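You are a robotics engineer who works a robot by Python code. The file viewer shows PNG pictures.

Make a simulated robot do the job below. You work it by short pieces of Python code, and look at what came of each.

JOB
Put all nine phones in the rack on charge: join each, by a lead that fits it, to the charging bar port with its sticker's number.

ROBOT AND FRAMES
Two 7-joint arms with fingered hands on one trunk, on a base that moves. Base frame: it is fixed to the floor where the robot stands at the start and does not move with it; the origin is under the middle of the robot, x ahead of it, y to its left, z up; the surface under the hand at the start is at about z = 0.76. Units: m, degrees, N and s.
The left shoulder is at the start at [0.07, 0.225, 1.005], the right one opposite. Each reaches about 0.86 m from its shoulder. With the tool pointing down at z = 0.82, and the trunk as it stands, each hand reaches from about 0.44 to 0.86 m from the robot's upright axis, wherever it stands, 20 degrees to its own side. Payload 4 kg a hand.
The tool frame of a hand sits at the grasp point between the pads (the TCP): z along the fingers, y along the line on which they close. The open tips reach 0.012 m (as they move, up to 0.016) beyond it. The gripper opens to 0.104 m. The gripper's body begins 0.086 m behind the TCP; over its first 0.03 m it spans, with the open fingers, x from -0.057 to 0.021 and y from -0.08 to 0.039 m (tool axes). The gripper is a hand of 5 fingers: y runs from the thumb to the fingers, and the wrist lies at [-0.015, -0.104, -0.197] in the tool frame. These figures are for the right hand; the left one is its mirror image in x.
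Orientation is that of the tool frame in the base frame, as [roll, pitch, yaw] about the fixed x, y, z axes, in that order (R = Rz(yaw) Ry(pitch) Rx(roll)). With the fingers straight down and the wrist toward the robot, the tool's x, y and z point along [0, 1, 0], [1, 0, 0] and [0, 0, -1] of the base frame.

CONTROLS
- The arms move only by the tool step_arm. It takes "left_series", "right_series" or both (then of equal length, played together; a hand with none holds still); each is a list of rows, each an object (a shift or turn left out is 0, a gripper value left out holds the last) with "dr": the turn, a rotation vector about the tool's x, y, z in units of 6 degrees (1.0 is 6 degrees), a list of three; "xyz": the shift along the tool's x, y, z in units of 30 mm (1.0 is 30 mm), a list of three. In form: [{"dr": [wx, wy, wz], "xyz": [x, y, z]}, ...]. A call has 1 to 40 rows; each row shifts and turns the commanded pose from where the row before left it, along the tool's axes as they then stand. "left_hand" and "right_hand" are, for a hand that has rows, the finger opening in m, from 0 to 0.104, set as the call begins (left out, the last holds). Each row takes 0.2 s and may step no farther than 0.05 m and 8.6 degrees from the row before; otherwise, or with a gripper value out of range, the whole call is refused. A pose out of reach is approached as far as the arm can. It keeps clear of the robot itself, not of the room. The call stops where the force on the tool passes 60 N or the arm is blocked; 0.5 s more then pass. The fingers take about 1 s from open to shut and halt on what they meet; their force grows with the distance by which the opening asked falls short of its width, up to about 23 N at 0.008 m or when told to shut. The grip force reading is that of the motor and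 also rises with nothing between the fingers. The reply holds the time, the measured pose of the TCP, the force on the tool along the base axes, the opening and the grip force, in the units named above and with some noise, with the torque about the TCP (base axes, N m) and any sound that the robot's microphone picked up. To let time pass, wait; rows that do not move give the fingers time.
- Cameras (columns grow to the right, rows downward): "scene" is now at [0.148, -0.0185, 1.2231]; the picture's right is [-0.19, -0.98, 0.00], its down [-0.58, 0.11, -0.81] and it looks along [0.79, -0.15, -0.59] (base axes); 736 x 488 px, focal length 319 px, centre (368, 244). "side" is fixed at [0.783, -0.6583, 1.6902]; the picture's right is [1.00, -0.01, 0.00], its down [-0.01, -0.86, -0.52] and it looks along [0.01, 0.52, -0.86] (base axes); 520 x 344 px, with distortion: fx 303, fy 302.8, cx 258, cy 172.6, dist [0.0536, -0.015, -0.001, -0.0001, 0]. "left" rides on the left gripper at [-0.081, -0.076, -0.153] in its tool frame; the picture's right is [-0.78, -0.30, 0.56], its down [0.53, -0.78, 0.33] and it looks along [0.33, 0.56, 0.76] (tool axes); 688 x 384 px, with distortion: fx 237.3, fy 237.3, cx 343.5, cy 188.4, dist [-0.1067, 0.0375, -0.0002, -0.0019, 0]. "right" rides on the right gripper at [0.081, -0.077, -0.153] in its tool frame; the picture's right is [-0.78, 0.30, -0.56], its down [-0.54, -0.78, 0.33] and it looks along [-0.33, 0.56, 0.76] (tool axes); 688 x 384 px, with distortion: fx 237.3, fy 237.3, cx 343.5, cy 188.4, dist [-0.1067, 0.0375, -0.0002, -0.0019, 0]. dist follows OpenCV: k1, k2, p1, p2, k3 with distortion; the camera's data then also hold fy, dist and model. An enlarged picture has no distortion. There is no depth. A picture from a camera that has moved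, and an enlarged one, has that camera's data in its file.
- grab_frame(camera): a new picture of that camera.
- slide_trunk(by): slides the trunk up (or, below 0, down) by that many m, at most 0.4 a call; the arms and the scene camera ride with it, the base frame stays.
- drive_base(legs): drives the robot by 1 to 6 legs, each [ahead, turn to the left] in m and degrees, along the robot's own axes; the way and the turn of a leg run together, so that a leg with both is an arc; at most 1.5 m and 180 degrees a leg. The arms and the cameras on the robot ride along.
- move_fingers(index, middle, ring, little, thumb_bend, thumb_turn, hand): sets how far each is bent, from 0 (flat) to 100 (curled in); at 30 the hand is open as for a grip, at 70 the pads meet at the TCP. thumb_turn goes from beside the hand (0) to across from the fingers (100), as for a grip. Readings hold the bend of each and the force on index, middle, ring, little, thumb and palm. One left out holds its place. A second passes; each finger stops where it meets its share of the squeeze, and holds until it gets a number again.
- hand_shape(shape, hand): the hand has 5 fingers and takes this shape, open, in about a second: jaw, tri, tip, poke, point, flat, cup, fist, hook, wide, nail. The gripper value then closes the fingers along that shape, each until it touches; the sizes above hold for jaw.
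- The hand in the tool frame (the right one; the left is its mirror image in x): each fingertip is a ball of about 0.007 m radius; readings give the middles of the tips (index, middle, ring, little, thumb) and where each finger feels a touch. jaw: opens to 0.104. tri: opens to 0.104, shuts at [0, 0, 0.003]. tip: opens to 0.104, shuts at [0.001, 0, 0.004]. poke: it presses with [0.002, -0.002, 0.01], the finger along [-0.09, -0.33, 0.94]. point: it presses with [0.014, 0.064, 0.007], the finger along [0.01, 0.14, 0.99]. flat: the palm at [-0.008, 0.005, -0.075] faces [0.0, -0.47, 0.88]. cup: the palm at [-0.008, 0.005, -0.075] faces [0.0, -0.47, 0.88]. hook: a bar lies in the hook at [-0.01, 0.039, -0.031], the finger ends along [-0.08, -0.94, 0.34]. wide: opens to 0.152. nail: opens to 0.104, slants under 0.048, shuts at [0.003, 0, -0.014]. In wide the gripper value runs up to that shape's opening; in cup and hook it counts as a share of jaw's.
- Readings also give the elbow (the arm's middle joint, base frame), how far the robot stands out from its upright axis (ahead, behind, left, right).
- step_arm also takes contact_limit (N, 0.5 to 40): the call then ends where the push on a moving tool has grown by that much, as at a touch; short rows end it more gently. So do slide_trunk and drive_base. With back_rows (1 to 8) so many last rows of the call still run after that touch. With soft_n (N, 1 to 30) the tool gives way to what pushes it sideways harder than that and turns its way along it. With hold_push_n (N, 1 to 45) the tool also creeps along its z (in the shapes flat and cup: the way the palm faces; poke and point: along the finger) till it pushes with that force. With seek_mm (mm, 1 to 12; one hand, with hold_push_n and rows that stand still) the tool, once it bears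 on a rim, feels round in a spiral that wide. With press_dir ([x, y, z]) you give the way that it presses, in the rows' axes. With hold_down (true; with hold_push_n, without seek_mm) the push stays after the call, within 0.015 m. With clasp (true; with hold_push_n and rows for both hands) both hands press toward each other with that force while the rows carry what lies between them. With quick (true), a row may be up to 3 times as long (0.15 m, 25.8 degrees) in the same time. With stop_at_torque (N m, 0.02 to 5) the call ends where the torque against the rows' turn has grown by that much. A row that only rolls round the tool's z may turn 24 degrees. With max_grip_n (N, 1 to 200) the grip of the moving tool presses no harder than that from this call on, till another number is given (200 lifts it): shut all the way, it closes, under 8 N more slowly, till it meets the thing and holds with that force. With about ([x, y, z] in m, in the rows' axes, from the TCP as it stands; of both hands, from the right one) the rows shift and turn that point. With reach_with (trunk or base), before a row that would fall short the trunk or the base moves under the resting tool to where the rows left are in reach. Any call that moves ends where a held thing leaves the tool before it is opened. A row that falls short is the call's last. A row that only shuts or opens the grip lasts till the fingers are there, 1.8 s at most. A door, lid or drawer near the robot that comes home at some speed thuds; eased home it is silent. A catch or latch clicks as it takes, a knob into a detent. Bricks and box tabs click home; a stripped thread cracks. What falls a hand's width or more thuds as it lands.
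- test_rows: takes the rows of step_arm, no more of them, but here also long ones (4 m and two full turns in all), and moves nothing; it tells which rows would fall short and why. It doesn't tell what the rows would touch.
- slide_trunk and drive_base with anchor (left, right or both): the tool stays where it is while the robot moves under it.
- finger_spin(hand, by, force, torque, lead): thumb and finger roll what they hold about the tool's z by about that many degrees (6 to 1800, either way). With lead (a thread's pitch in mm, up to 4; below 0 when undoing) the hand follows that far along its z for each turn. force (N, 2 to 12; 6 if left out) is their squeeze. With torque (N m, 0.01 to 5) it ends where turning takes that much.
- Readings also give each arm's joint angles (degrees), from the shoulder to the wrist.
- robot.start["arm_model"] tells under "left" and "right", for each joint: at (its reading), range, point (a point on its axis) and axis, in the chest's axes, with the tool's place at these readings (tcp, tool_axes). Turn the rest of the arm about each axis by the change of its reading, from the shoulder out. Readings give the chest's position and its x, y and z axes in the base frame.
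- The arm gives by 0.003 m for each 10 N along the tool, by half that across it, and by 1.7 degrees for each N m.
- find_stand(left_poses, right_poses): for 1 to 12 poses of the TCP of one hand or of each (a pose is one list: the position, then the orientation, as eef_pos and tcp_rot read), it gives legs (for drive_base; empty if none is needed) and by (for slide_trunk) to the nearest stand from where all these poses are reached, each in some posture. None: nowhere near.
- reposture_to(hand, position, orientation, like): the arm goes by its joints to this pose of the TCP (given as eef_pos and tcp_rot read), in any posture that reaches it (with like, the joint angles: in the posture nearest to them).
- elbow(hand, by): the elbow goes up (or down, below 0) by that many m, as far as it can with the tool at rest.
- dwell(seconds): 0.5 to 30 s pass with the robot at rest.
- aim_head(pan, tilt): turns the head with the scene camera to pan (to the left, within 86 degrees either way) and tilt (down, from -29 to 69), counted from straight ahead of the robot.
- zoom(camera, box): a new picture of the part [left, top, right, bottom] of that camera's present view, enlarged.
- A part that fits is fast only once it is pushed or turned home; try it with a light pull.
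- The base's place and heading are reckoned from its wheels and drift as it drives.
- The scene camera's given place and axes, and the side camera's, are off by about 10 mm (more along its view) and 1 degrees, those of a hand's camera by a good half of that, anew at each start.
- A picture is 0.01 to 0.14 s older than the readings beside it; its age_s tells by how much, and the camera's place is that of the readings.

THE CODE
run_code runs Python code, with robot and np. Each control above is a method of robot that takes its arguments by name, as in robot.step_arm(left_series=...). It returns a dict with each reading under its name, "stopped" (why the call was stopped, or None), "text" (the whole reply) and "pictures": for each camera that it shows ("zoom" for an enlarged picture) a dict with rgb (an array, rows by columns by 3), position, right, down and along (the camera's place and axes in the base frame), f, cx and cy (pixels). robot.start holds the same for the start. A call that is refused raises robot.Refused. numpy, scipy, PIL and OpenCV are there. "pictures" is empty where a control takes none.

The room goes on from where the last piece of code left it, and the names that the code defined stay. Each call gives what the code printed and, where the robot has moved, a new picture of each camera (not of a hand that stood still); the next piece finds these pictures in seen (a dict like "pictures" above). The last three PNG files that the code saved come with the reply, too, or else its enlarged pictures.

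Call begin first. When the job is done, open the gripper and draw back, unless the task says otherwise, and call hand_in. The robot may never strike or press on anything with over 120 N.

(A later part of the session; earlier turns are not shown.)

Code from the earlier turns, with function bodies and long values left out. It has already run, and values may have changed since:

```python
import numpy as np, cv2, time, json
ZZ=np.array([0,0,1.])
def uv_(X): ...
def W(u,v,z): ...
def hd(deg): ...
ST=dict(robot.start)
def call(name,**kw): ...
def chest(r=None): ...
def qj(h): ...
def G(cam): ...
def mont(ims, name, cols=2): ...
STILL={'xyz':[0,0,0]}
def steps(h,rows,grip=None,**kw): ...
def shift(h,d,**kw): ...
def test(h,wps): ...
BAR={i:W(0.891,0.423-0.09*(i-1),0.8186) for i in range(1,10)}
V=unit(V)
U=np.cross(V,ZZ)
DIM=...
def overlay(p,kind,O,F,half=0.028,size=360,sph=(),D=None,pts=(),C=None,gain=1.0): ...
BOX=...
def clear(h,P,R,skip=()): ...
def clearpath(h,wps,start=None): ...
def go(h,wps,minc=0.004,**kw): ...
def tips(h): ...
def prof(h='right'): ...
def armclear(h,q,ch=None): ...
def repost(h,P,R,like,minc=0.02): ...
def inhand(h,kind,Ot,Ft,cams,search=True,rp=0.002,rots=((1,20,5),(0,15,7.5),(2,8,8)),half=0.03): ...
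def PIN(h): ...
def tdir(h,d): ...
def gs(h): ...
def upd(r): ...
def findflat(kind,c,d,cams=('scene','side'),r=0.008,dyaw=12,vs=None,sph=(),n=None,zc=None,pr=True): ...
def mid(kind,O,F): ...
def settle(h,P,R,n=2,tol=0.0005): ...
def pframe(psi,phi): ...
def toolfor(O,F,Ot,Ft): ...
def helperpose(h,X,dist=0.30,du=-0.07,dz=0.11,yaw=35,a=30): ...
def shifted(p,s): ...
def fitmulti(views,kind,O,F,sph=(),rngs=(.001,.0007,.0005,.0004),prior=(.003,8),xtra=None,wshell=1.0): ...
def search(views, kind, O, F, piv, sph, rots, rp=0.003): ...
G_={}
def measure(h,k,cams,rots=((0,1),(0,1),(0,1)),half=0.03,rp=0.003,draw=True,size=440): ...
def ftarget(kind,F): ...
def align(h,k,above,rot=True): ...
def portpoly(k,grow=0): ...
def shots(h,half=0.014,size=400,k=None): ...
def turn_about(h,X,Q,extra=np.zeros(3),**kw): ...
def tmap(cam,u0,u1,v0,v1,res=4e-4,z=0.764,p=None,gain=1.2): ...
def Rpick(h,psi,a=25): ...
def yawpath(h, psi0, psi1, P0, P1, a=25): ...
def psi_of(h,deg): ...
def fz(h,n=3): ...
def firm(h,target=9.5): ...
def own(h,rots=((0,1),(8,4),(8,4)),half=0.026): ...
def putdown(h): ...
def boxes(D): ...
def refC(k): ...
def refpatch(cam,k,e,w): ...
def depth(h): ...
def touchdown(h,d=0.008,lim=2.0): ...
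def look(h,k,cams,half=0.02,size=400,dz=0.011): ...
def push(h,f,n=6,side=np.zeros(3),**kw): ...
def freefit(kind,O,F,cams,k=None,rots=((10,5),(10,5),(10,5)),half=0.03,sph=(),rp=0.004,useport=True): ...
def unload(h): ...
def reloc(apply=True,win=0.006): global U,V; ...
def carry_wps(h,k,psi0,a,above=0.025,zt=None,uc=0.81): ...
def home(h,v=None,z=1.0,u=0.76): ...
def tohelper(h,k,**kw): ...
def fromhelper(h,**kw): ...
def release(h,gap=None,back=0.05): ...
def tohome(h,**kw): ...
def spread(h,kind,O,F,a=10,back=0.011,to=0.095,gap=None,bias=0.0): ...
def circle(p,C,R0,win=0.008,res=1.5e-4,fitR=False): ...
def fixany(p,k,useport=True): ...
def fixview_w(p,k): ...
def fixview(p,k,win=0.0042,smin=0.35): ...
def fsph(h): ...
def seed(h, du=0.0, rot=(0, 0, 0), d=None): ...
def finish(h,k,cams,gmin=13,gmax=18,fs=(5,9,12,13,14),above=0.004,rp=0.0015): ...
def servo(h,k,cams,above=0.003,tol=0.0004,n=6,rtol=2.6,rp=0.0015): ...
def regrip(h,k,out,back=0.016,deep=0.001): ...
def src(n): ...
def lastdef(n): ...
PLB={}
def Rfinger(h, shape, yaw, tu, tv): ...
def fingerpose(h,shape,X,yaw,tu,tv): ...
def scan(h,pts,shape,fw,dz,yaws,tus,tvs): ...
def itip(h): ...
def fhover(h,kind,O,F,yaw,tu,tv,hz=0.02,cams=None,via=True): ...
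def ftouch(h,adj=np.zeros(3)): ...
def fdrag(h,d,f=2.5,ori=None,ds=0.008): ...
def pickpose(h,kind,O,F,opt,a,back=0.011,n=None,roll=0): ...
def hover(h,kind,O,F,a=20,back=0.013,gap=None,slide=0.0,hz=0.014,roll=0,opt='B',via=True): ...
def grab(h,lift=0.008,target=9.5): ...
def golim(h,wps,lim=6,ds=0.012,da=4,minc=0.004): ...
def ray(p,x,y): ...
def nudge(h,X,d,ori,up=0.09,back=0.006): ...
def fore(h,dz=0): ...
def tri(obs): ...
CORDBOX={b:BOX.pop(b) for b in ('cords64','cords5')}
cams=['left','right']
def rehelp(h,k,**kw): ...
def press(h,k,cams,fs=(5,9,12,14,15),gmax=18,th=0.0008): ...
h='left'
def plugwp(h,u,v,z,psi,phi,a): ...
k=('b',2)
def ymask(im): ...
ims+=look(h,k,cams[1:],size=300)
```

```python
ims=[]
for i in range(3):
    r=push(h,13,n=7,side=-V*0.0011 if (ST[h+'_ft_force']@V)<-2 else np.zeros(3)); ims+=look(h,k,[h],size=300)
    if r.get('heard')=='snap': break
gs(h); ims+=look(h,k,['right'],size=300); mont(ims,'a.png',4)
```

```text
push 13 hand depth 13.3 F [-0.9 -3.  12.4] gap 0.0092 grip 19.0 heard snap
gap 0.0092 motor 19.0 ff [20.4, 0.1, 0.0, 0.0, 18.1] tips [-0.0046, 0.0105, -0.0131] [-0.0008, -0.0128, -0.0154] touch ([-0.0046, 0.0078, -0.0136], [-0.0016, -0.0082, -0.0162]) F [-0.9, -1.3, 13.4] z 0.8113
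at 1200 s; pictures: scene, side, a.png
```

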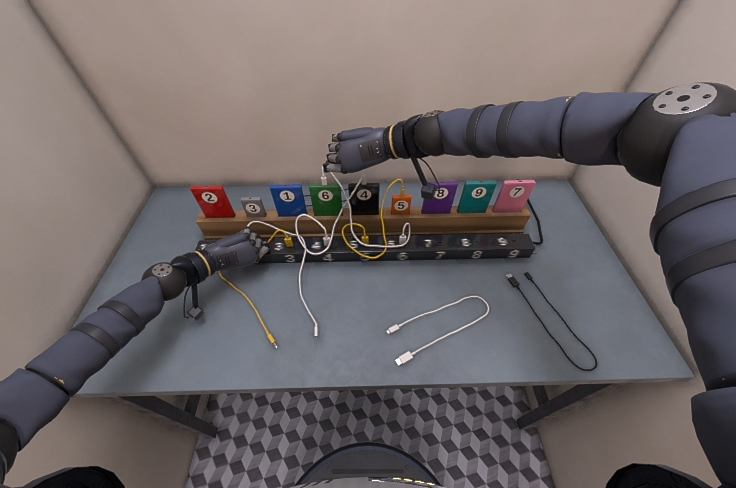

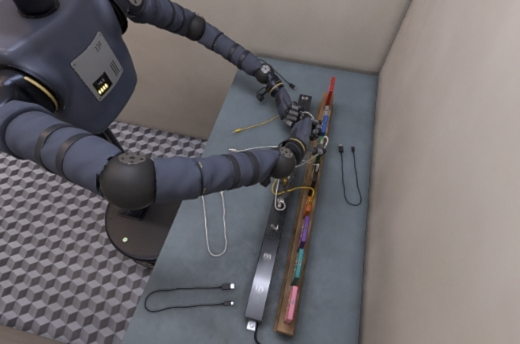

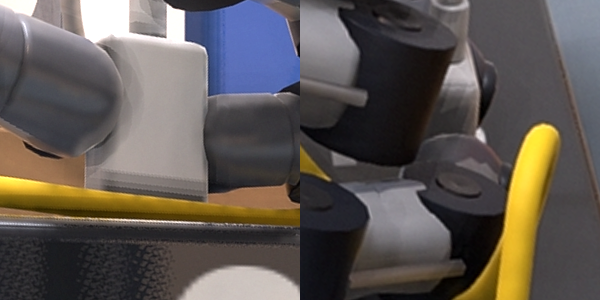

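```python
code='''
def press(h,k,cams,fs=(5,9,12,14,15),gmax=18,st=1.8):
    g=G_[h]; ims=[]; gap0=ST[h+'_finger_gap']; side=np.zeros(3); ls=DIM[g['kind']]['ls']*1000; g['snap']=False; TH=V*(1 if h=='left' else -1)
    for f in fs:
        r=push(h,f,n=7,side=side,grip=0.0,max_grip_n=float(min(gmax,max(g.get('gmin',13),f*1.9))))
        F=np.array(r[h+'_mean force']); fu=F@U; side=U*np.clip(fu*0.0004,-0.001,0.001) if abs(fu)>0.7 else np.zeros(3)
        e=st*min(1,f/10)+F@TH
        if abs(e)>0.6: side=side+TH*np.clip(e*0.0005,-0.001,0.001)
        ims+=look(h,k,cams[:1],size=300)
        if r.get('heard')=='snap': g['snap']=True; break
        if r[h+'_finger_gap']<gap0-0.0018 or depth(h)>ls+7: print('SLIPPING'); break
    return ims
'''
open('lib42.py','a').write(code); exec(code)
release(h)
ims=look(h,k,cams,size=350,half=0.025)
go(h,[(W(0.76,0.38,0.93),Rpick(h,-140,0)),(W(0.74,0.42,0.92),Rpick(h,-80,15))])
OA,FA,vs=findflat('A',W(0.822,0.547,0),hd(-35),cams=['side'],r=0.012); ims.append(overlay(vs[0],'A',OA,FA,0.06,350,gain=1.5))
OM,FM,vs=findflat('M',W(0.80,0.506,0),hd(-37),cams=['side'],r=0.012); ims.append(overlay(vs[0],'M',OM,FM,0.06,350,gain=1.5))
mont(ims,'a.png',4)
for a in (10,22): print(clear(h,*pickpose(h,'A',OA,FA,'B',a,0.016)),test(h,[pickpose(h,'A',OA,FA,'B',a,0.016)])[:200])
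```

```text
unloaded [-0.5 -4.1  1.7]
A score 0.54 mid [0.8237 0.5355 0.7635] hd -38.6 [(235, 0.54)]
M score 0.58 mid [0.798  0.5001 0.7625] hd -38.8 [(151, 0.73)]
(0.0124, 'pip_m', 'table') every row is in reach
left fingertips at the last pose, as now bent (base frame): [[0.946, 0.334, 0.765], [0.915, 0.331, 0.796], [0.902, 0.342, 0.801], [0.894, 0.351, 0.805], [0.909, 0.306, 0.766]]
(0.0087, 'pip_m', 'table') every row is in reach
left fingertips at the last pose, as now bent (base frame): [[0.946, 0.334, 0.765], [0.911, 0.335, 0.791], [0.898, 0.348, 0.793], [0.889, 0.357, 0.795], [0.909, 0.306, 0.766]]
at 1216 s; pictures: scene, left, side, a.png
```

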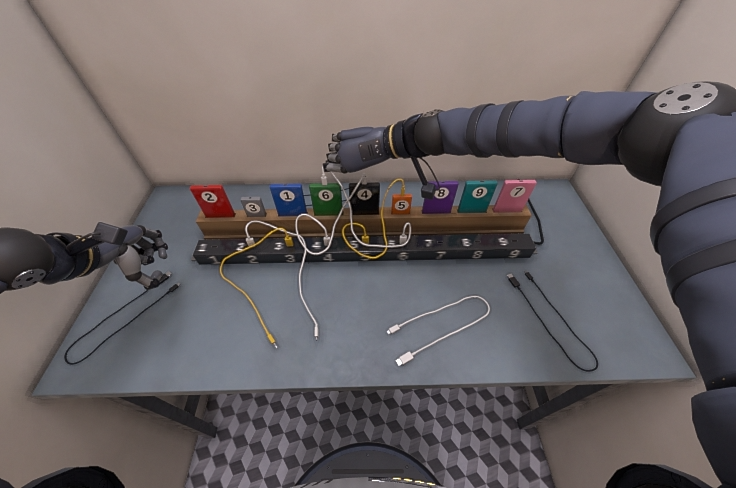

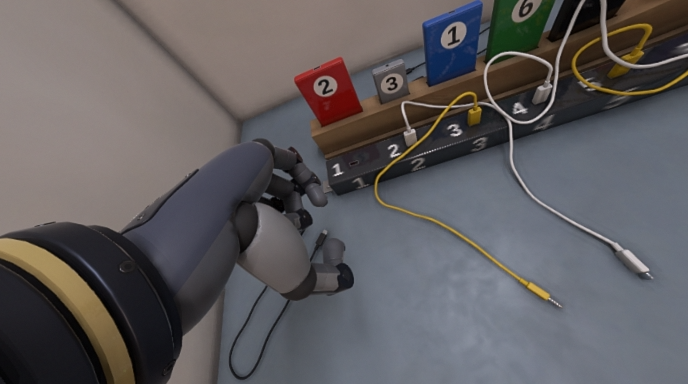

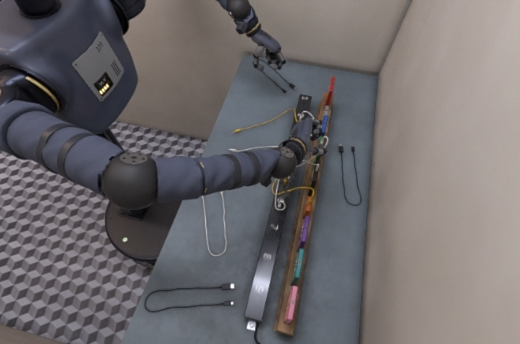

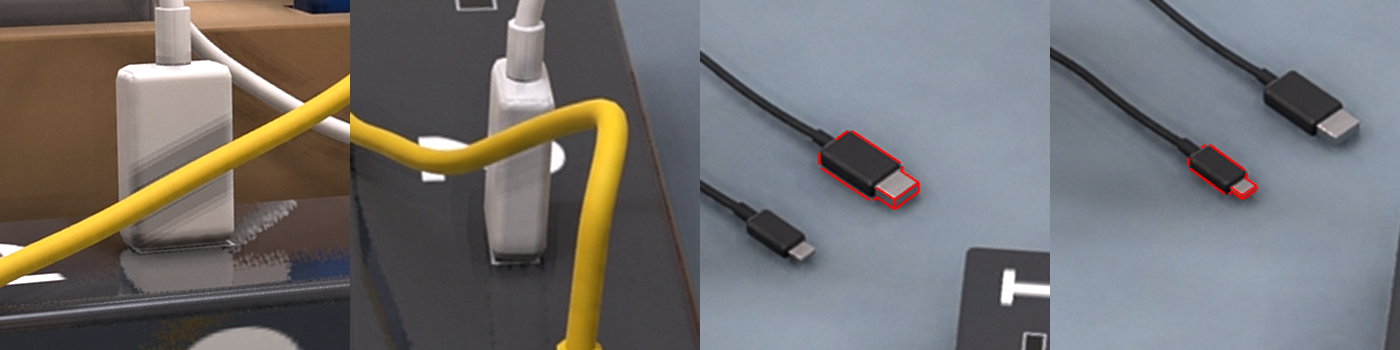

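```python
go(h,[(W(0.80,0.52,0.86),Rpick(h,-45,10))])
OA,FA,vs=findflat('A',mid('A',OA,FA),FA[:,0],cams=[h,'side'],r=0.01,sph=fsph(h))
OA,FA=spread(h,'A',OA,FA)
ims=hover(h,'A',OA,FA,a=22,back=0.017)
ims+=grab(h)
mont(ims,'a.png',3)
```

```text
A score 0.53 mid [0.822  0.5362 0.7634] hd -38.6 [(236, 0.74), (235, 0.35)]
spread tip z [0.7689 0.7701] [0.0, 0.0, 0.0, 0.0, 0.6, 0.0]
A score 0.62 mid [0.8213 0.5327 0.7635] hd -37.2 [(155, 0.95)]
touch True tip z [0.7681 0.7688] [0.1, 0.0, 0.0, 0.0, 0.8, 0.0] F [0.0, 0.3, 0.6]
gap 0.0114 motor 5.1 ff [7.0, 0.0, 0.0, 0.0, 6.2] tips [-0.0023, 0.0113, -0.0132] [-0.0032, -0.0154, -0.0148] touch ([-0.0012, 0.0095, -0.0115], [-0.0022, -0.0093, -0.0127]) F [-0.9, 0.7, 3.0] z 0.7532
gap 0.0123 motor 3.0 ff [2.8, 0.1, 0.0, 0.0, 2.8] tips [-0.0023, 0.0113, -0.0132] [-0.0021, -0.016, -0.016] touch ([-0.0026, 0.0063, -0.0125], [-0.0024, -0.0087, -0.0159]) F [0.4, -0.5, -0.6] z 0.7597
max_grip 20.5 gap 0.0097 motor 9.2 ff [8.8, 0.0, 0.0, 0.0, 8.9] tips [-0.0042, 0.0119, -0.0124] [-0.0021, -0.0151, -0.0144] touch ([-0.0011, 0.0068, -0.0098], [-0.0005, -0.0094, -0.0117]) F [0.0, -0.1, 0.8] z 0.7597
own [(185, 0.88)] pinch [-18.4   0.8   4.5] tilt a 22.7 skew -2.4 roll -0.9
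at 1250 s; pictures: scene, left, side, a.png
```

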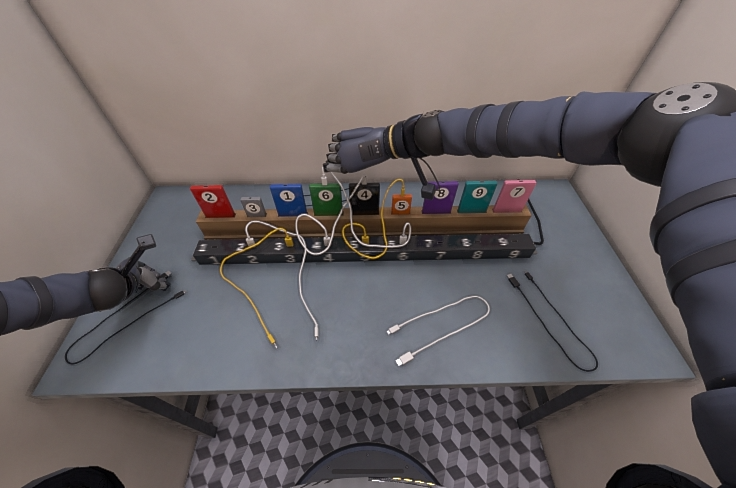

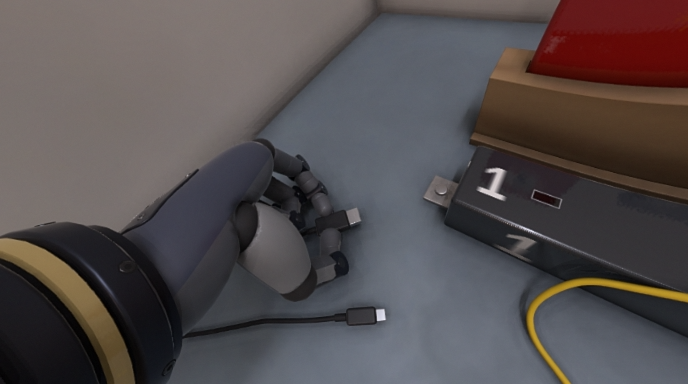

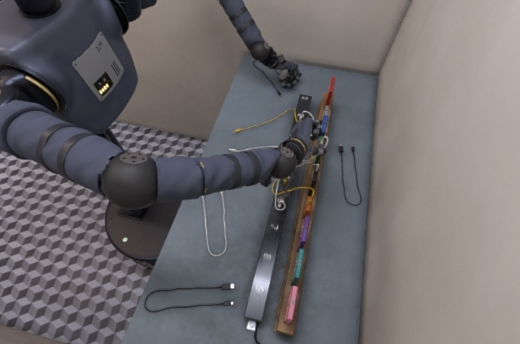

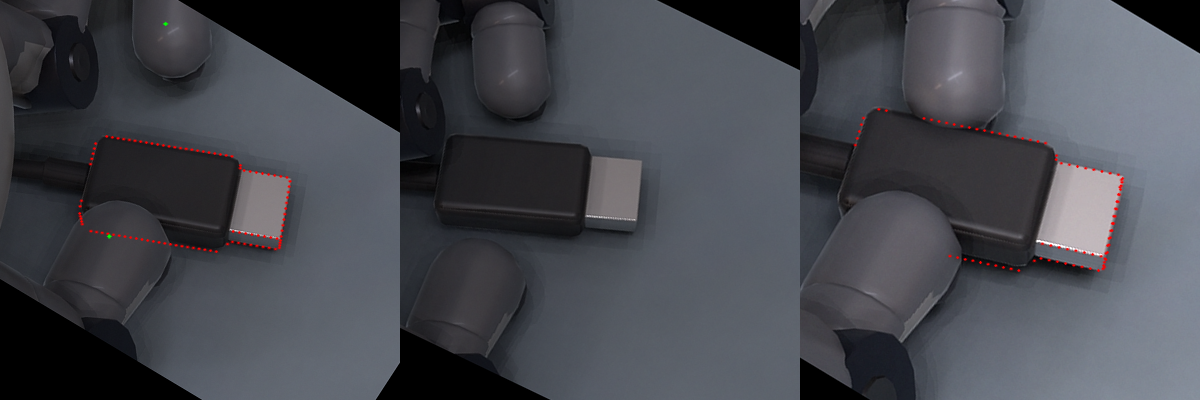

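```python
k=('b',1); c=uv_(BAR[1])
print('elbow',uv_(ST[h+'_elbow']))
go(h,[plugwp(h,0.81,0.52,0.82,-40,0,22),plugwp(h,0.78,0.43,0.86,-90,0,22),plugwp(h,0.78,0.38,0.88,-140,25,22)],ds=0.015,da=4); gs(h); print('elbow',uv_(ST[h+'_elbow']))
go(h,[plugwp(h,0.82,0.385,0.885,-180,85,22)],ds=0.015,da=4); gs(h); print('elbow',uv_(ST[h+'_elbow']),armclear(h,qj(h)))
mont(own(h),'a.png',1)
```

```text
elbow [0.4816 0.5792 1.1531]
gap 0.0097 motor 9.1 ff [8.9, 0.0, 0.0, 0.1, 9.0] tips [-0.0042, 0.0119, -0.0124] [-0.0025, -0.0149, -0.0147] touch ([-0.0007, 0.0069, -0.0102], [-0.0005, -0.0103, -0.0112]) F [0.2, 0.1, -0.3] z 0.877
elbow [0.4691 0.5897 1.1964]
gap 0.0105 motor 9.3 ff [8.7, 0.1, 0.0, 0.0, 8.8] tips [-0.0042, 0.0119, -0.0124] [-0.0025, -0.0149, -0.0147] touch ([-0.0011, 0.0068, -0.0094], [-0.0013, -0.0095, -0.0116]) F [0.3, 0.3, 0.3] z 0.9001
elbow [0.3935 0.5942 1.1204] ((0.0198, 'forearm0.0', 'wallL'), array([0.8307, 0.385 , 0.9004]))
own [(171, 0.79)] pinch [-17.6   1.4   6.5] tilt a 21.3 skew 0.1 roll 0.9
at 1261 s; pictures: scene, left, side, a.png
```

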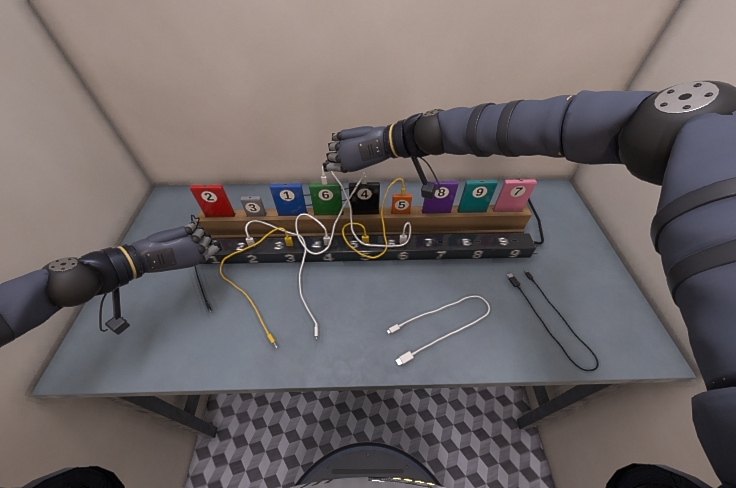

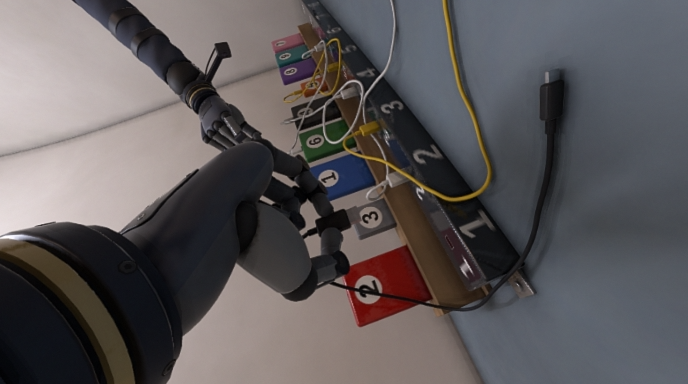

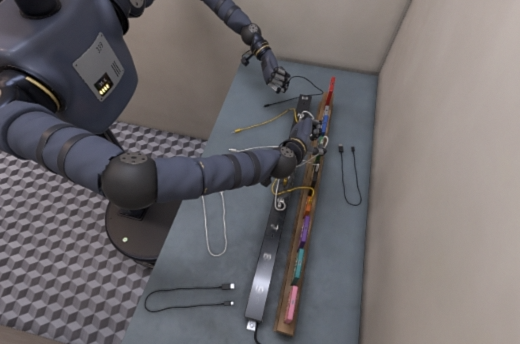

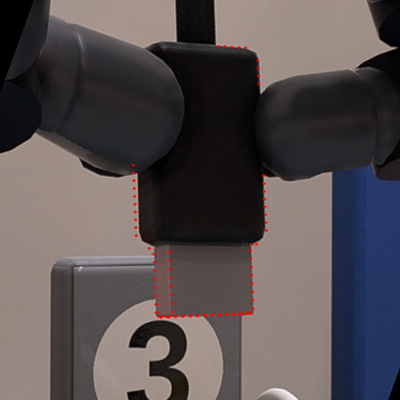

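```python
r=call('elbow',hand=h,by=-0.06); print('elbow',uv_(ST[h+'_elbow']))
go(h,[plugwp(h,c[0],c[1],0.865,-180,90,22),plugwp(h,c[0],c[1],c[2]+0.035,-180,90,22)],ds=0.012,da=4); gs(h); print('elbow',uv_(ST[h+'_elbow']),armclear(h,qj(h)))
rehelp('right',k,du=-0.035,dz=0.215,dist=0.40,yaw=35)
measure(h,k,cams,rots=((8,8),(8,4),(8,4)),rp=0.004)
mont(G_[h]['ims'],'a.png',2); gs(h)
```

```text
elbow [0.3701 0.5794 1.0614]
gap 0.0104 motor 9.3 ff [10.1, 0.0, 0.0, 0.1, 10.1] tips [-0.0027, 0.0122, -0.013] [-0.0026, -0.0143, -0.0145] touch ([-0.001, 0.0067, -0.0102], [-0.001, -0.0086, -0.0098]) F [0.5, -0.9, -0.3] z 0.8491
elbow [0.4149 0.5156 0.9844] ((0.0477, 'pip_i', 'bar'), array([0.8978, 0.4172, 0.8493]))
helper [0.9527 0.1793 1.0085]
tip-port mm [-0.37  0.47 27.31] rot uvz [0.3 1.2 3.4] [(167, 0.89), (149, 0.78)] [(0.76, [0.1, -0.0, 0.4]), (0.75, [2.6, -0.1, 0.2])] S [[0.0, -0.0], [0.0, 0.0]] pinch [-16.4   1.7   7. ]
gap 0.0104 motor 9.3 ff [10.1, 0.0, 0.0, 0.1, 10.0] tips [-0.0027, 0.0122, -0.013] [-0.0026, -0.0143, -0.0145] touch ([-0.0008, 0.0076, -0.0101], [-0.0004, -0.0083, -0.0103]) F [0.6, 0.4, -0.3] z 0.8491
at 1268 s; pictures: scene, right, left, side, a.png
```

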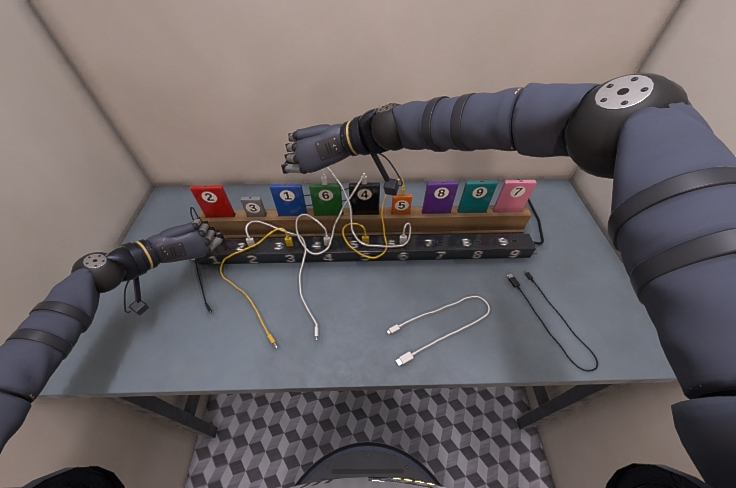

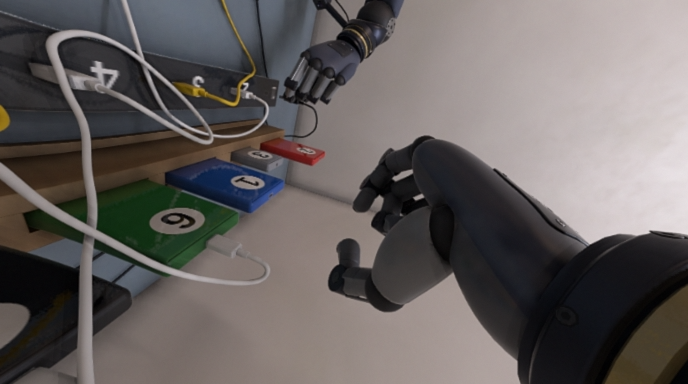

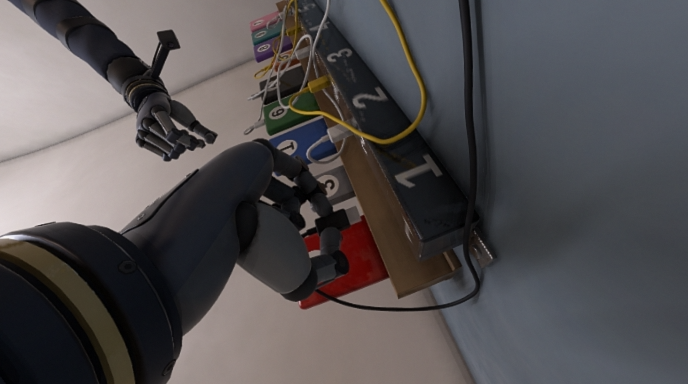

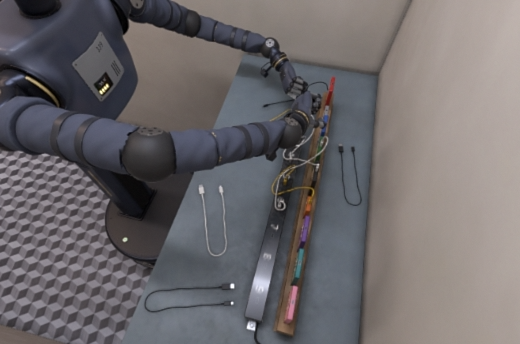

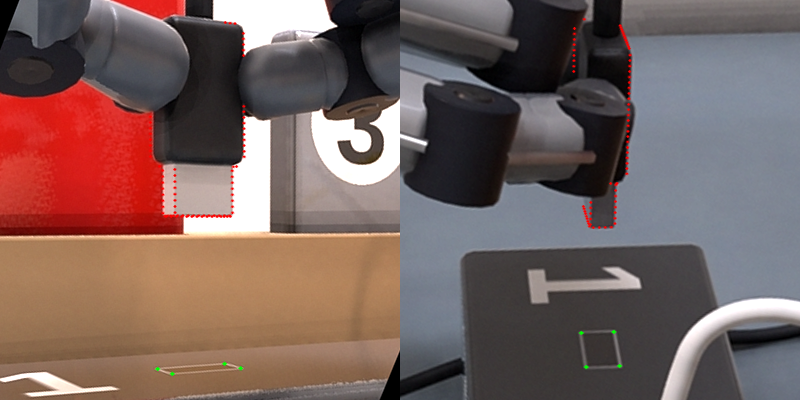

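```python
code='''
def start(h,k,cams,gmin=11,gmax=17,fs=(7,9,11),above=0.004,rp=0.0015,need=2.0):
    g=G_[h]; g['snap']=False; servo(h,k,cams,above,rp=rp,tol=0.0004); ims=shots(h,k=k,size=300,half=0.016)[1::2]
    if not g['ok']: return ims
    touchdown(h,above+0.005,2.5); g['gmin']=gmin
    push(h,4,n=7,grip=0.0,max_grip_n=float(gmin)); ims+=look(h,k,cams[:1],size=300)
    if depth(h)>need: ims+=press(h,k,cams,fs=fs,gmax=gmax)
    gs(h); return ims
'''
open('lib42.py','a').write(code); exec(code)
ims=start(h,k,cams,gmin=13,gmax=18,fs=(7,9,11,12)); mont(ims,'a.png',4)
```

```text
tip-port mm [ 0.44 -0.01  4.6 ] rot uvz [ 0.3  0.2 -2.6] [(172, 0.91), (153, 0.82)] [('ref', 0.93, [0.8, 1.4, -0.1]), (0.63, [2.5, -0.0, 0.4])] S [[0.0, -0.0], [0.0, 0.0]] pinch [-15.8   1.    6. ]
tip-port mm [-0.36  0.45  4.4 ] rot uvz [ 0.  -0.6  2.4] [(166, 0.93), (156, 0.74)] [('ref', 0.9, [-0.1, -0.2, -0.1]), (0.61, [2.5, -0.0, 0.4])] S [[0.0, -0.0], [0.0, 0.0]] pinch [-16.4   1.3   8. ]
tip-port mm [-0.34  0.4   4.45] rot uvz [-0.  -0.5  2.4] [(171, 0.93), (157, 0.73)] [('ref', 0.9, [-0.1, -0.3, -0.1]), (0.62, [2.5, -0.1, 0.3])] S [[0.0, -0.0], [0.0, 0.0]] pinch [-16.3   1.4   8. ]
tip-port mm [-0.26  0.37  4.3 ] rot uvz [-0.  -0.5  1.7] [(171, 0.92), (158, 0.72)] [('ref', 0.9, [-0.1, -0.2, -0.2]), (0.62, [2.5, -0.0, 0.4])] S [[0.0, -0.0], [0.0, 0.0]] pinch [-16.2   1.5   8. ]
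tip-port mm [0.76 0.   3.85] rot uvz [ 0.1 -0.6 -1. ] [(168, 0.89), (143, 0.82)] [('ref', 0.93, [0.1, 0.2, 1.0]), (0.58, [2.5, -0.1, 0.3])] S [[0.0, -0.0], [0.0, 0.0]] pinch [-17.    2.1   6.8]
tip-port mm [1.2  1.55 4.32] rot uvz [ 3.4 -1.  -0.3] [(173, 0.91), (146, 0.82)] [('ref', 0.93, [0.1, 0.2, 1.0]), (0.56, [2.5, -0.0, 0.4])] S [[0.0, -0.0], [0.0, 0.0]] pinch [-16.8   1.9   7.1]
NOT CONVERGED
at 1273 s; pictures: scene, left, side, a.png
```

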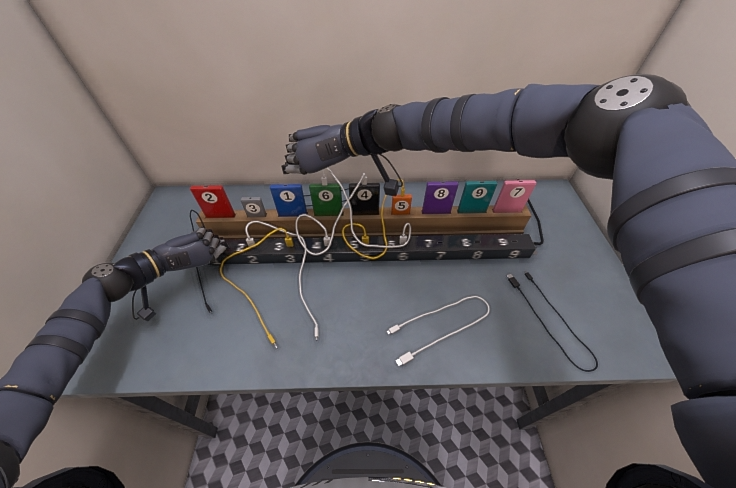

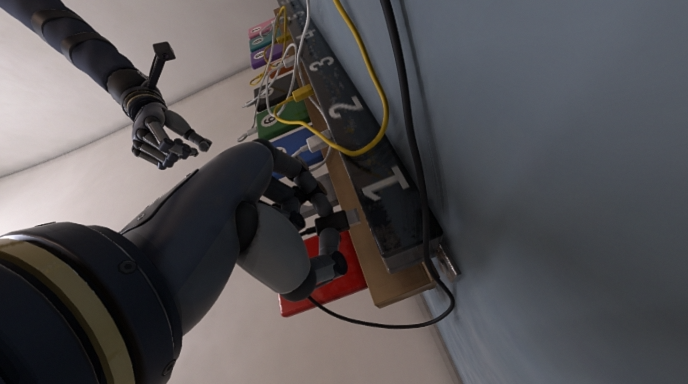

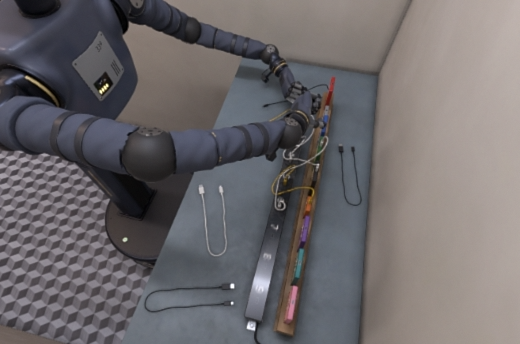

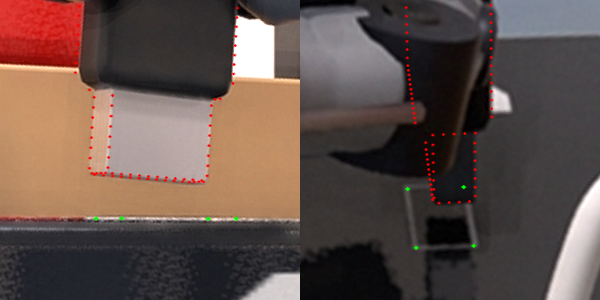

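```python
code='''
def start(h,k,cams,gmin=11,gmax=17,fs=(7,9,11),above=0.004,rp=0.0015,need=2.0,tol=0.00055):
    g=G_[h]; g['snap']=False; servo(h,k,cams,above,rp=rp,tol=tol); ims=shots(h,k=k,size=300,half=0.016)[1::2]
    if not g['ok']: return ims
    touchdown(h,above+0.005,2.5); g['gmin']=gmin
    push(h,4,n=7,grip=0.0,max_grip_n=float(gmin)); ims+=look(h,k,cams[:1],size=300)
    if depth(h)>need: ims+=press(h,k,cams,fs=fs,gmax=gmax)
    gs(h); return ims
'''
open('lib42.py','a').write(code); exec(code)
gs(h)
ims=start(h,k,cams,gmin=13,gmax=18,fs=(7,9,11,12)); mont(ims,'a.png',4)
```

```text
gap 0.0104 motor 9.7 ff [10.0, 0.1, 0.0, 0.0, 9.9] tips [-0.0027, 0.0122, -0.013] [-0.0026, -0.0143, -0.0145] touch ([-0.0012, 0.0074, -0.0101], [0.0009, -0.0088, -0.0104]) F [0.7, 0.3, -0.3] z 0.826
tip-port mm [-0.22  0.65  3.85] rot uvz [ 0.9 -0.1  0.8] [(183, 0.88), (163, 0.72)] [('ref', 0.93, [0.7, 1.4, 0.6]), (0.64, [2.5, -0.0, 0.4])] S [[0.0, -0.0], [0.0, 0.0]] pinch [-17.3   1.1   7.1]
tip-port mm [-0.25  0.52  3.84] rot uvz [ 0.7 -0.1 -0. ] [(173, 0.89), (163, 0.74)] [('ref', 0.94, [0.6, 1.3, 0.6]), (0.64, [2.4, -0.0, 0.4])] S [[0.0, -0.0], [0.0, 0.0]] pinch [-17.4   1.3   7.2]
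tip-port mm [-0.15 -0.25  4.46] rot uvz [ 0.7  0.1 -0.6] [(169, 0.9), (155, 0.83)] [('ref', 0.94, [0.2, 0.4, 0.1]), (0.6, [2.4, -0.0, 0.4])] S [[0.0, -0.0], [0.0, 0.0]] pinch [-16.2   1.6   6.9]
touchdown True hand depth 0.9 heard None
push 4 hand depth 0.8 F [-0.3  0.2  2.9] gap 0.0093 grip 13.1 heard None
gap 0.0093 motor 13.1 ff [11.2, 0.0, 0.0, 0.1, 10.9] tips [-0.0039, 0.0112, -0.013] [-0.0022, -0.0134, -0.0149] touch ([-0.0023, 0.0071, -0.0095], [-0.0005, -0.0087, -0.0117]) F [-0.7, 0.3, 4.5] z 0.8211
at 1279 s; pictures: scene, left, side, a.png
```

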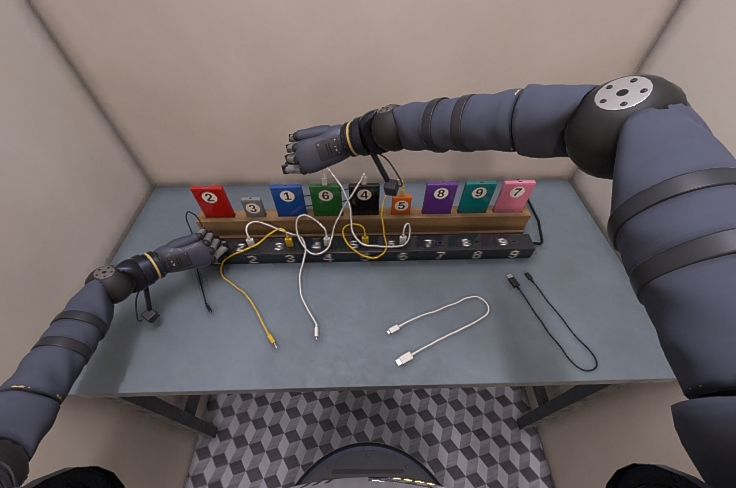

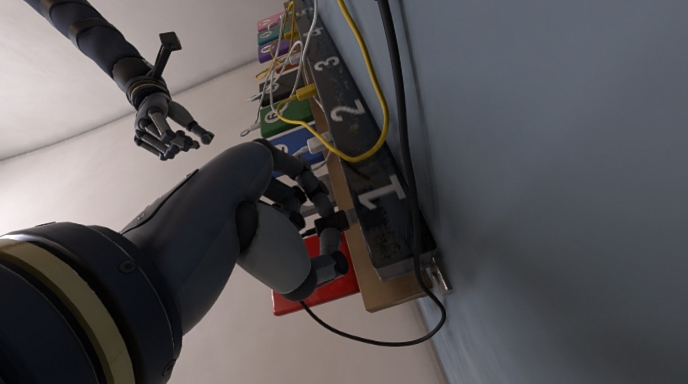

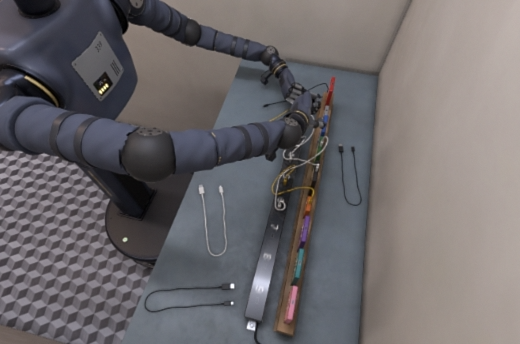

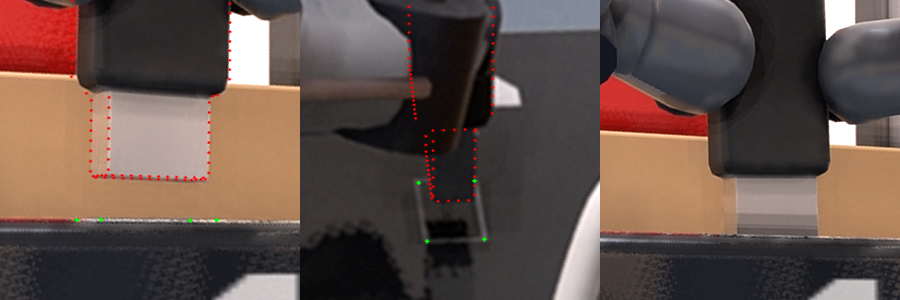

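```python
z0=G_[h]['z0']
measure(h,k,cams,rots=((4,4),(4,4),(4,4)),rp=0.002)
mont(shots(h,k=k,size=350,half=0.016),'a.png',4)
```

```text
tip-port mm [ 0.63 -2.46  0.12] rot uvz [-1.9  0.3 -0.1] [(166, 0.81), (170, 0.61)] [('ref', 0.93, [0.3, 0.7, 1.2]), 'last'] S [[-0.0, 0.0], [-0.0, -0.0]] pinch [-16.2   1.1   9.1]
at 1279 s; pictures: a.png
```

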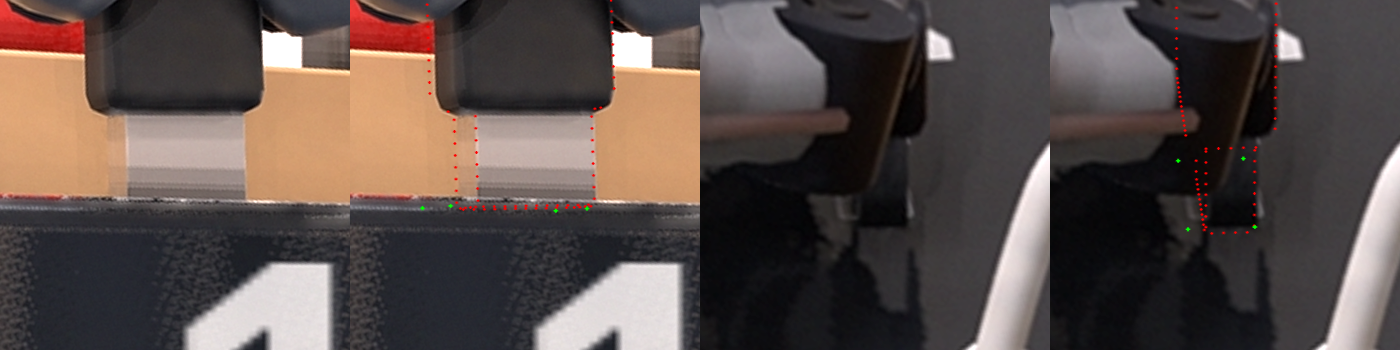

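```python
unload(h); shift(h,ZZ*0.0022); steps(h,[STILL]*2)
measure(h,k,cams,rots=((4,4),(4,4),(4,4)),rp=0.002)
ims=start(h,k,cams,gmin=13,gmax=18,fs=(7,9,11,12),above=0.002); mont(ims,'a.png',4)
```

```text
unloaded [-0.3 -0.   1.2]
tip-port mm [ 0.74 -2.5   1.69] rot uvz [-4.5 -1.2 -1.4] [(144, 0.78), (166, 0.71)] [('ref', 0.94, [-0.3, -0.6, 0.4]), (0.43, [2.4, -0.2, 0.0])] S [[0.0, -0.0], [0.2, -0.1]] pinch [-17.3   3.5   7.9]
tip-port mm [ 0.74 -0.25 -0.94] rot uvz [-0.2  0.4 -1.4] [(153, 0.65), (156, 0.78)] [('ref', 0.92, [0.4, 0.9, 0.6]), 'last'] S [[-0.0, 0.0], [-0.0, -0.0]] pinch [-18.7   1.7   7.7]
tip-port mm [-0.09 -0.53  4.9 ] rot uvz [-0.2 -1.  -1.7] [(138, 0.91), (154, 0.71)] [('ref', 0.92, [0.9, 1.9, 0.8]), (0.62, [2.3, -0.1, 0.1])] S [[0.0, -0.0], [0.0, 0.0]] pinch [-17.6   0.5   6.9]
touchdown False hand depth 3.1 heard None
push 4 hand depth 4.8 F [-0.3  0.2  2.6] gap 0.0095 grip 13.1 heard None
push 7 hand depth 4.9 F [-0.6 -0.7  5.2] gap 0.0095 grip 13.6 heard None
push 9 hand depth 5.8 F [-0.8 -0.4  7.8] gap 0.0095 grip 16.8 heard None
push 11 hand depth 7.0 F [-1.1 -1.2 10.3] gap 0.0091 grip 17.9 heard None
push 12 hand depth 14.5 F [-2.  -1.2  7.9] gap 0.0088 grip 18.0 heard None
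gap 0.0088 motor 18.0 ff [16.8, 0.1, 0.0, 0.1, 14.6] tips [-0.0054, 0.0113, -0.0125] [-0.0043, -0.0143, -0.0153] touch ([-0.0027, 0.0077, -0.008], [0.0, -0.0093, -0.0077]) F [-2.7, -0.9, 8.7] z 0.8078
at 1296 s; pictures: scene, left, side, a.png
```

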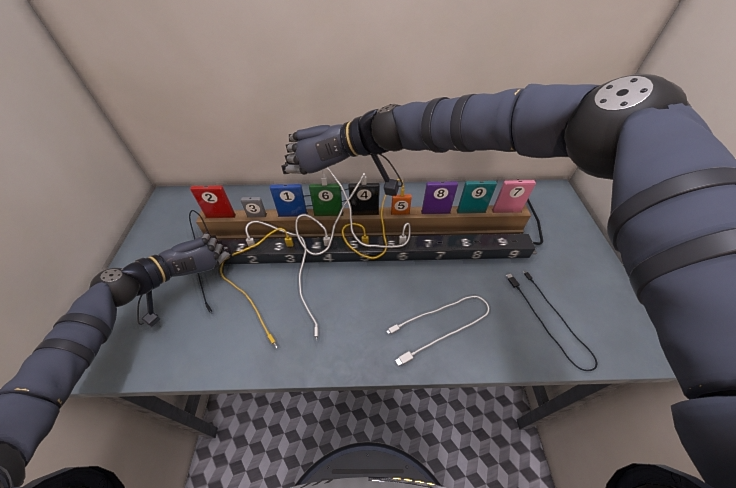

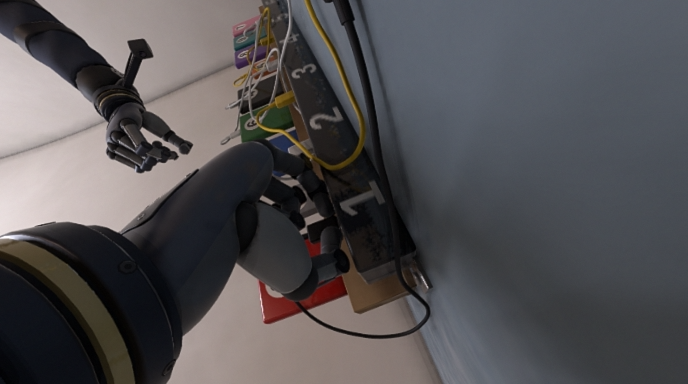

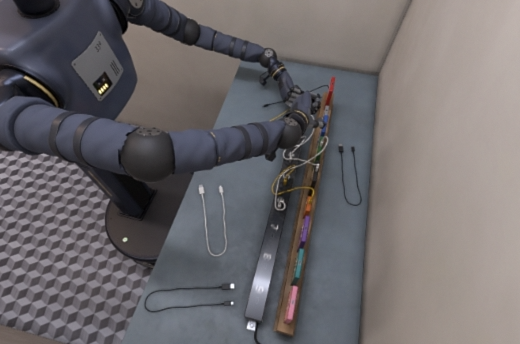

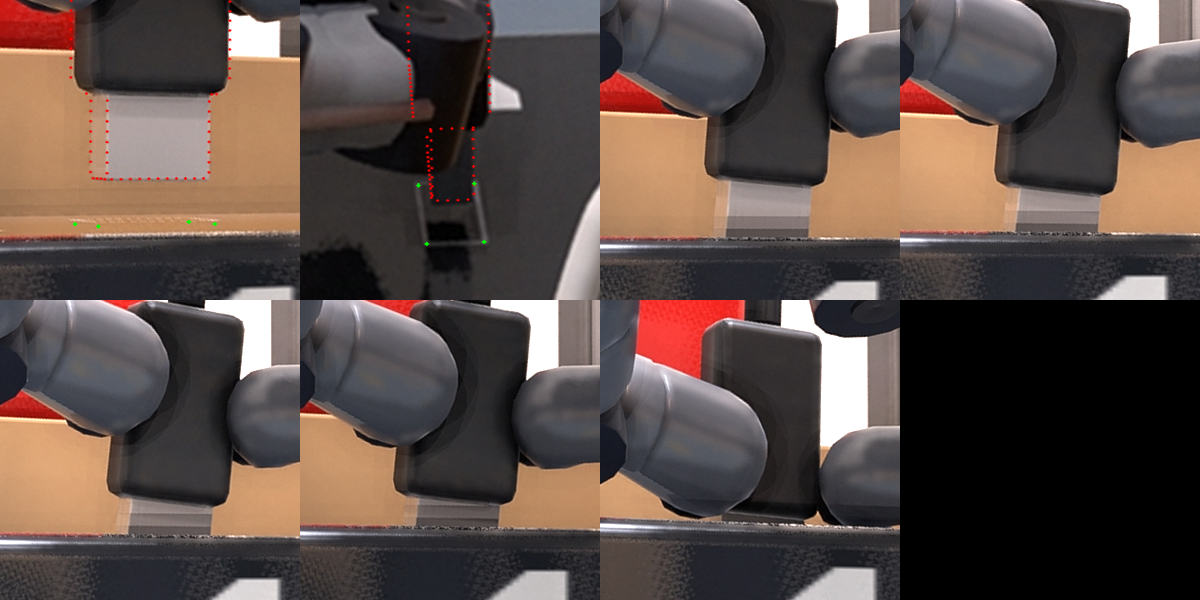

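```python
ims=regrip(h,k,0.0012,back=0.018,deep=0.0005)
G_[h]['gmin']=12
ims+=press(h,k,cams,fs=(6,10,12,13,14),gmax=19)
gs(h); mont(ims,'a.png',4)
```

```text
unloaded [-3.  -1.3  2. ]
regrip ('ref', 0.92, [0.5, 1.1, -0.3]) [7.5 0.1 8.3]
regrip ('ref', 0.92, [0.5, 1.2, 1.1]) [-0.4  0.2  0.2]
gap 0.011 motor 5.9 ff [5.7, 0.1, 0.1, 0.1, 5.7] tips [-0.0035, 0.0113, -0.0153] [-0.0024, -0.0143, -0.0152] touch ([-0.0039, 0.0072, -0.0142], [-0.0034, -0.009, -0.0157]) F [0.4, -0.4, 0.4] z 0.8144
push 6 hand depth 8.6 F [-0.3 -0.5  4.6] gap 0.0103 grip 11.9 heard None
push 10 hand depth 9.6 F [-0.4 -1.2  8.4] gap 0.0095 grip 18.8 heard None
push 12 hand depth 12.1 F [-0.4 -1.  11. ] gap 0.0096 grip 19.0 heard snap
gap 0.0096 motor 19.0 ff [18.7, 0.0, 0.0, 0.0, 18.7] tips [-0.0026, 0.0108, -0.0141] [-0.0023, -0.0129, -0.0165] touch ([-0.0028, 0.007, -0.0149], [-0.0023, -0.0083, -0.0165]) F [-0.7, 0.3, 13.0] z 0.8101
at 1310 s; pictures: scene, left, side, a.png
```

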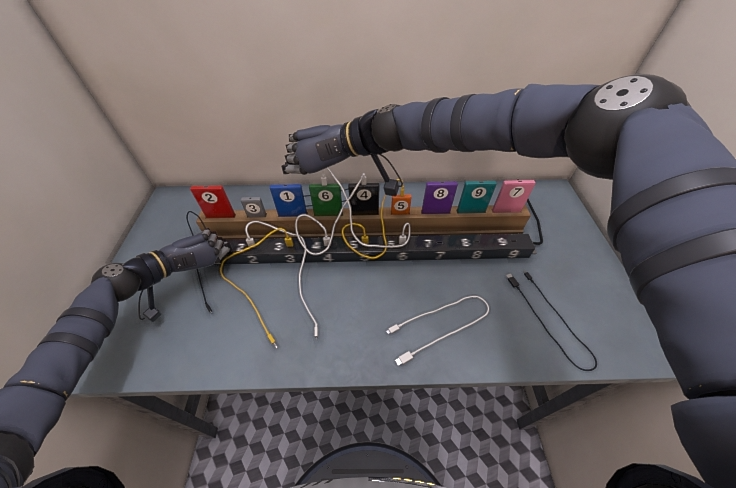

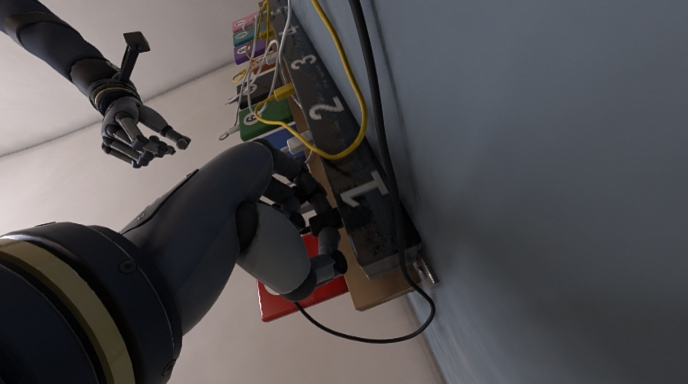

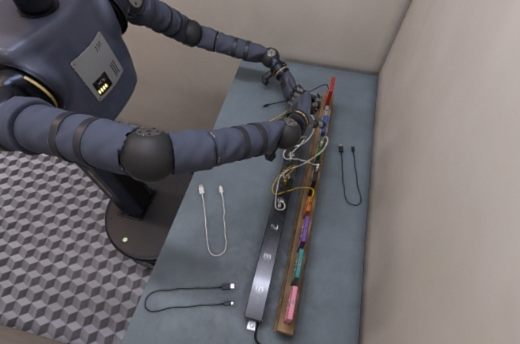

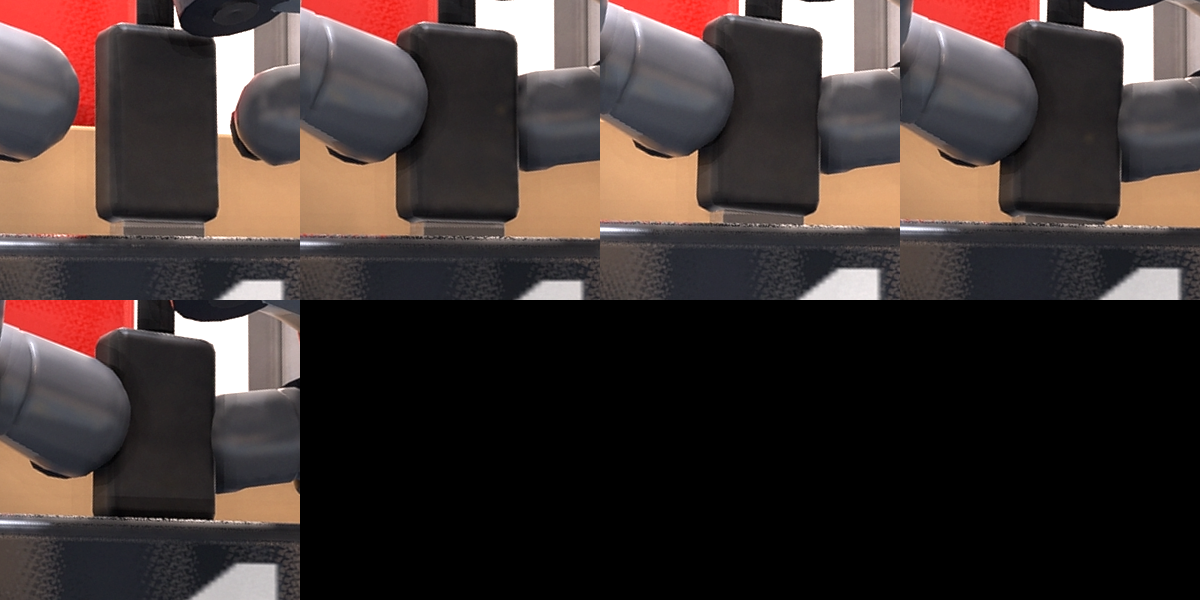

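```python
release(h)
ims=look(h,k,cams,size=350,half=0.025)
go(h,[(W(0.76,0.38,0.95),Rpick(h,-140,0)),home('left',v=0.36,z=1.06,u=0.74)]); print(uv_(ST['left_elbow']))
fromhelper('right',v=-0.25,z=1.05,u=0.74)
r=call('drive_base',legs=[[0.14,0]],contact_limit=10); print(r['stopped'], uv_(ST['chest position']))
BOX.update(CORDBOX)
OM,FM,vs=findflat('M',mid(*PLB['bM']),hd(100),cams=['side'],r=0.008); ims.append(overlay(vs[0],'M',OM,FM,0.06,350,gain=1.5))
mont(ims,'a.png',3)
c0,Rc=chest()
o=scan('left',[W(1.081,0.27,0.7695),W(1.101,0.27,0.7695)],'point',0,0,(-45,-30,-15,0),(-25,-20,-15,-10),(0,15))
[print('  ',x) for x in o[:6]]
```

```text
unloaded [ 0.5 -0.2  2.9]
[0.4041 0.6042 1.1686]
None [0.4208 0.053  1.2033]
M score 0.62 mid [1.1017 0.2721 0.7625] hd 101.0 [(141, 0.89)]
   (0.0291, -15, -25, 0, 33, ('cam', 'cords64'), [61.0, 21.0, -51.0, 39.0, 59.0, -80.0, -5.0])
   (0.0263, -45, -10, 15, 40, ('thenar', 'rack'), [58.0, 25.0, -54.0, 49.0, 57.0, -74.0, -29.0])
   (0.0253, -30, -20, 0, 34, ('thenar', 'rack'), [61.0, 22.0, -50.0, 36.0, 66.0, -76.0, -25.0])
   (0.0206, -45, -15, 0, 23, ('kn_l', 'wallB'), [63.0, 20.0, -49.0, 25.0, 73.0, -74.0, -48.0])
   (0.0202, 0, -25, 0, 29, ('cam', 'cords64'), [59.0, 22.0, -52.0, 48.0, 51.0, -84.0, 18.0])
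   (0.0201, -45, -15, 15, 36, ('kn_l', 'wallB'), [62.0, 21.0, -54.0, 38.0, 59.0, -77.0, -34.0])
at 1336 s; pictures: scene, right, left, side, a.png
```

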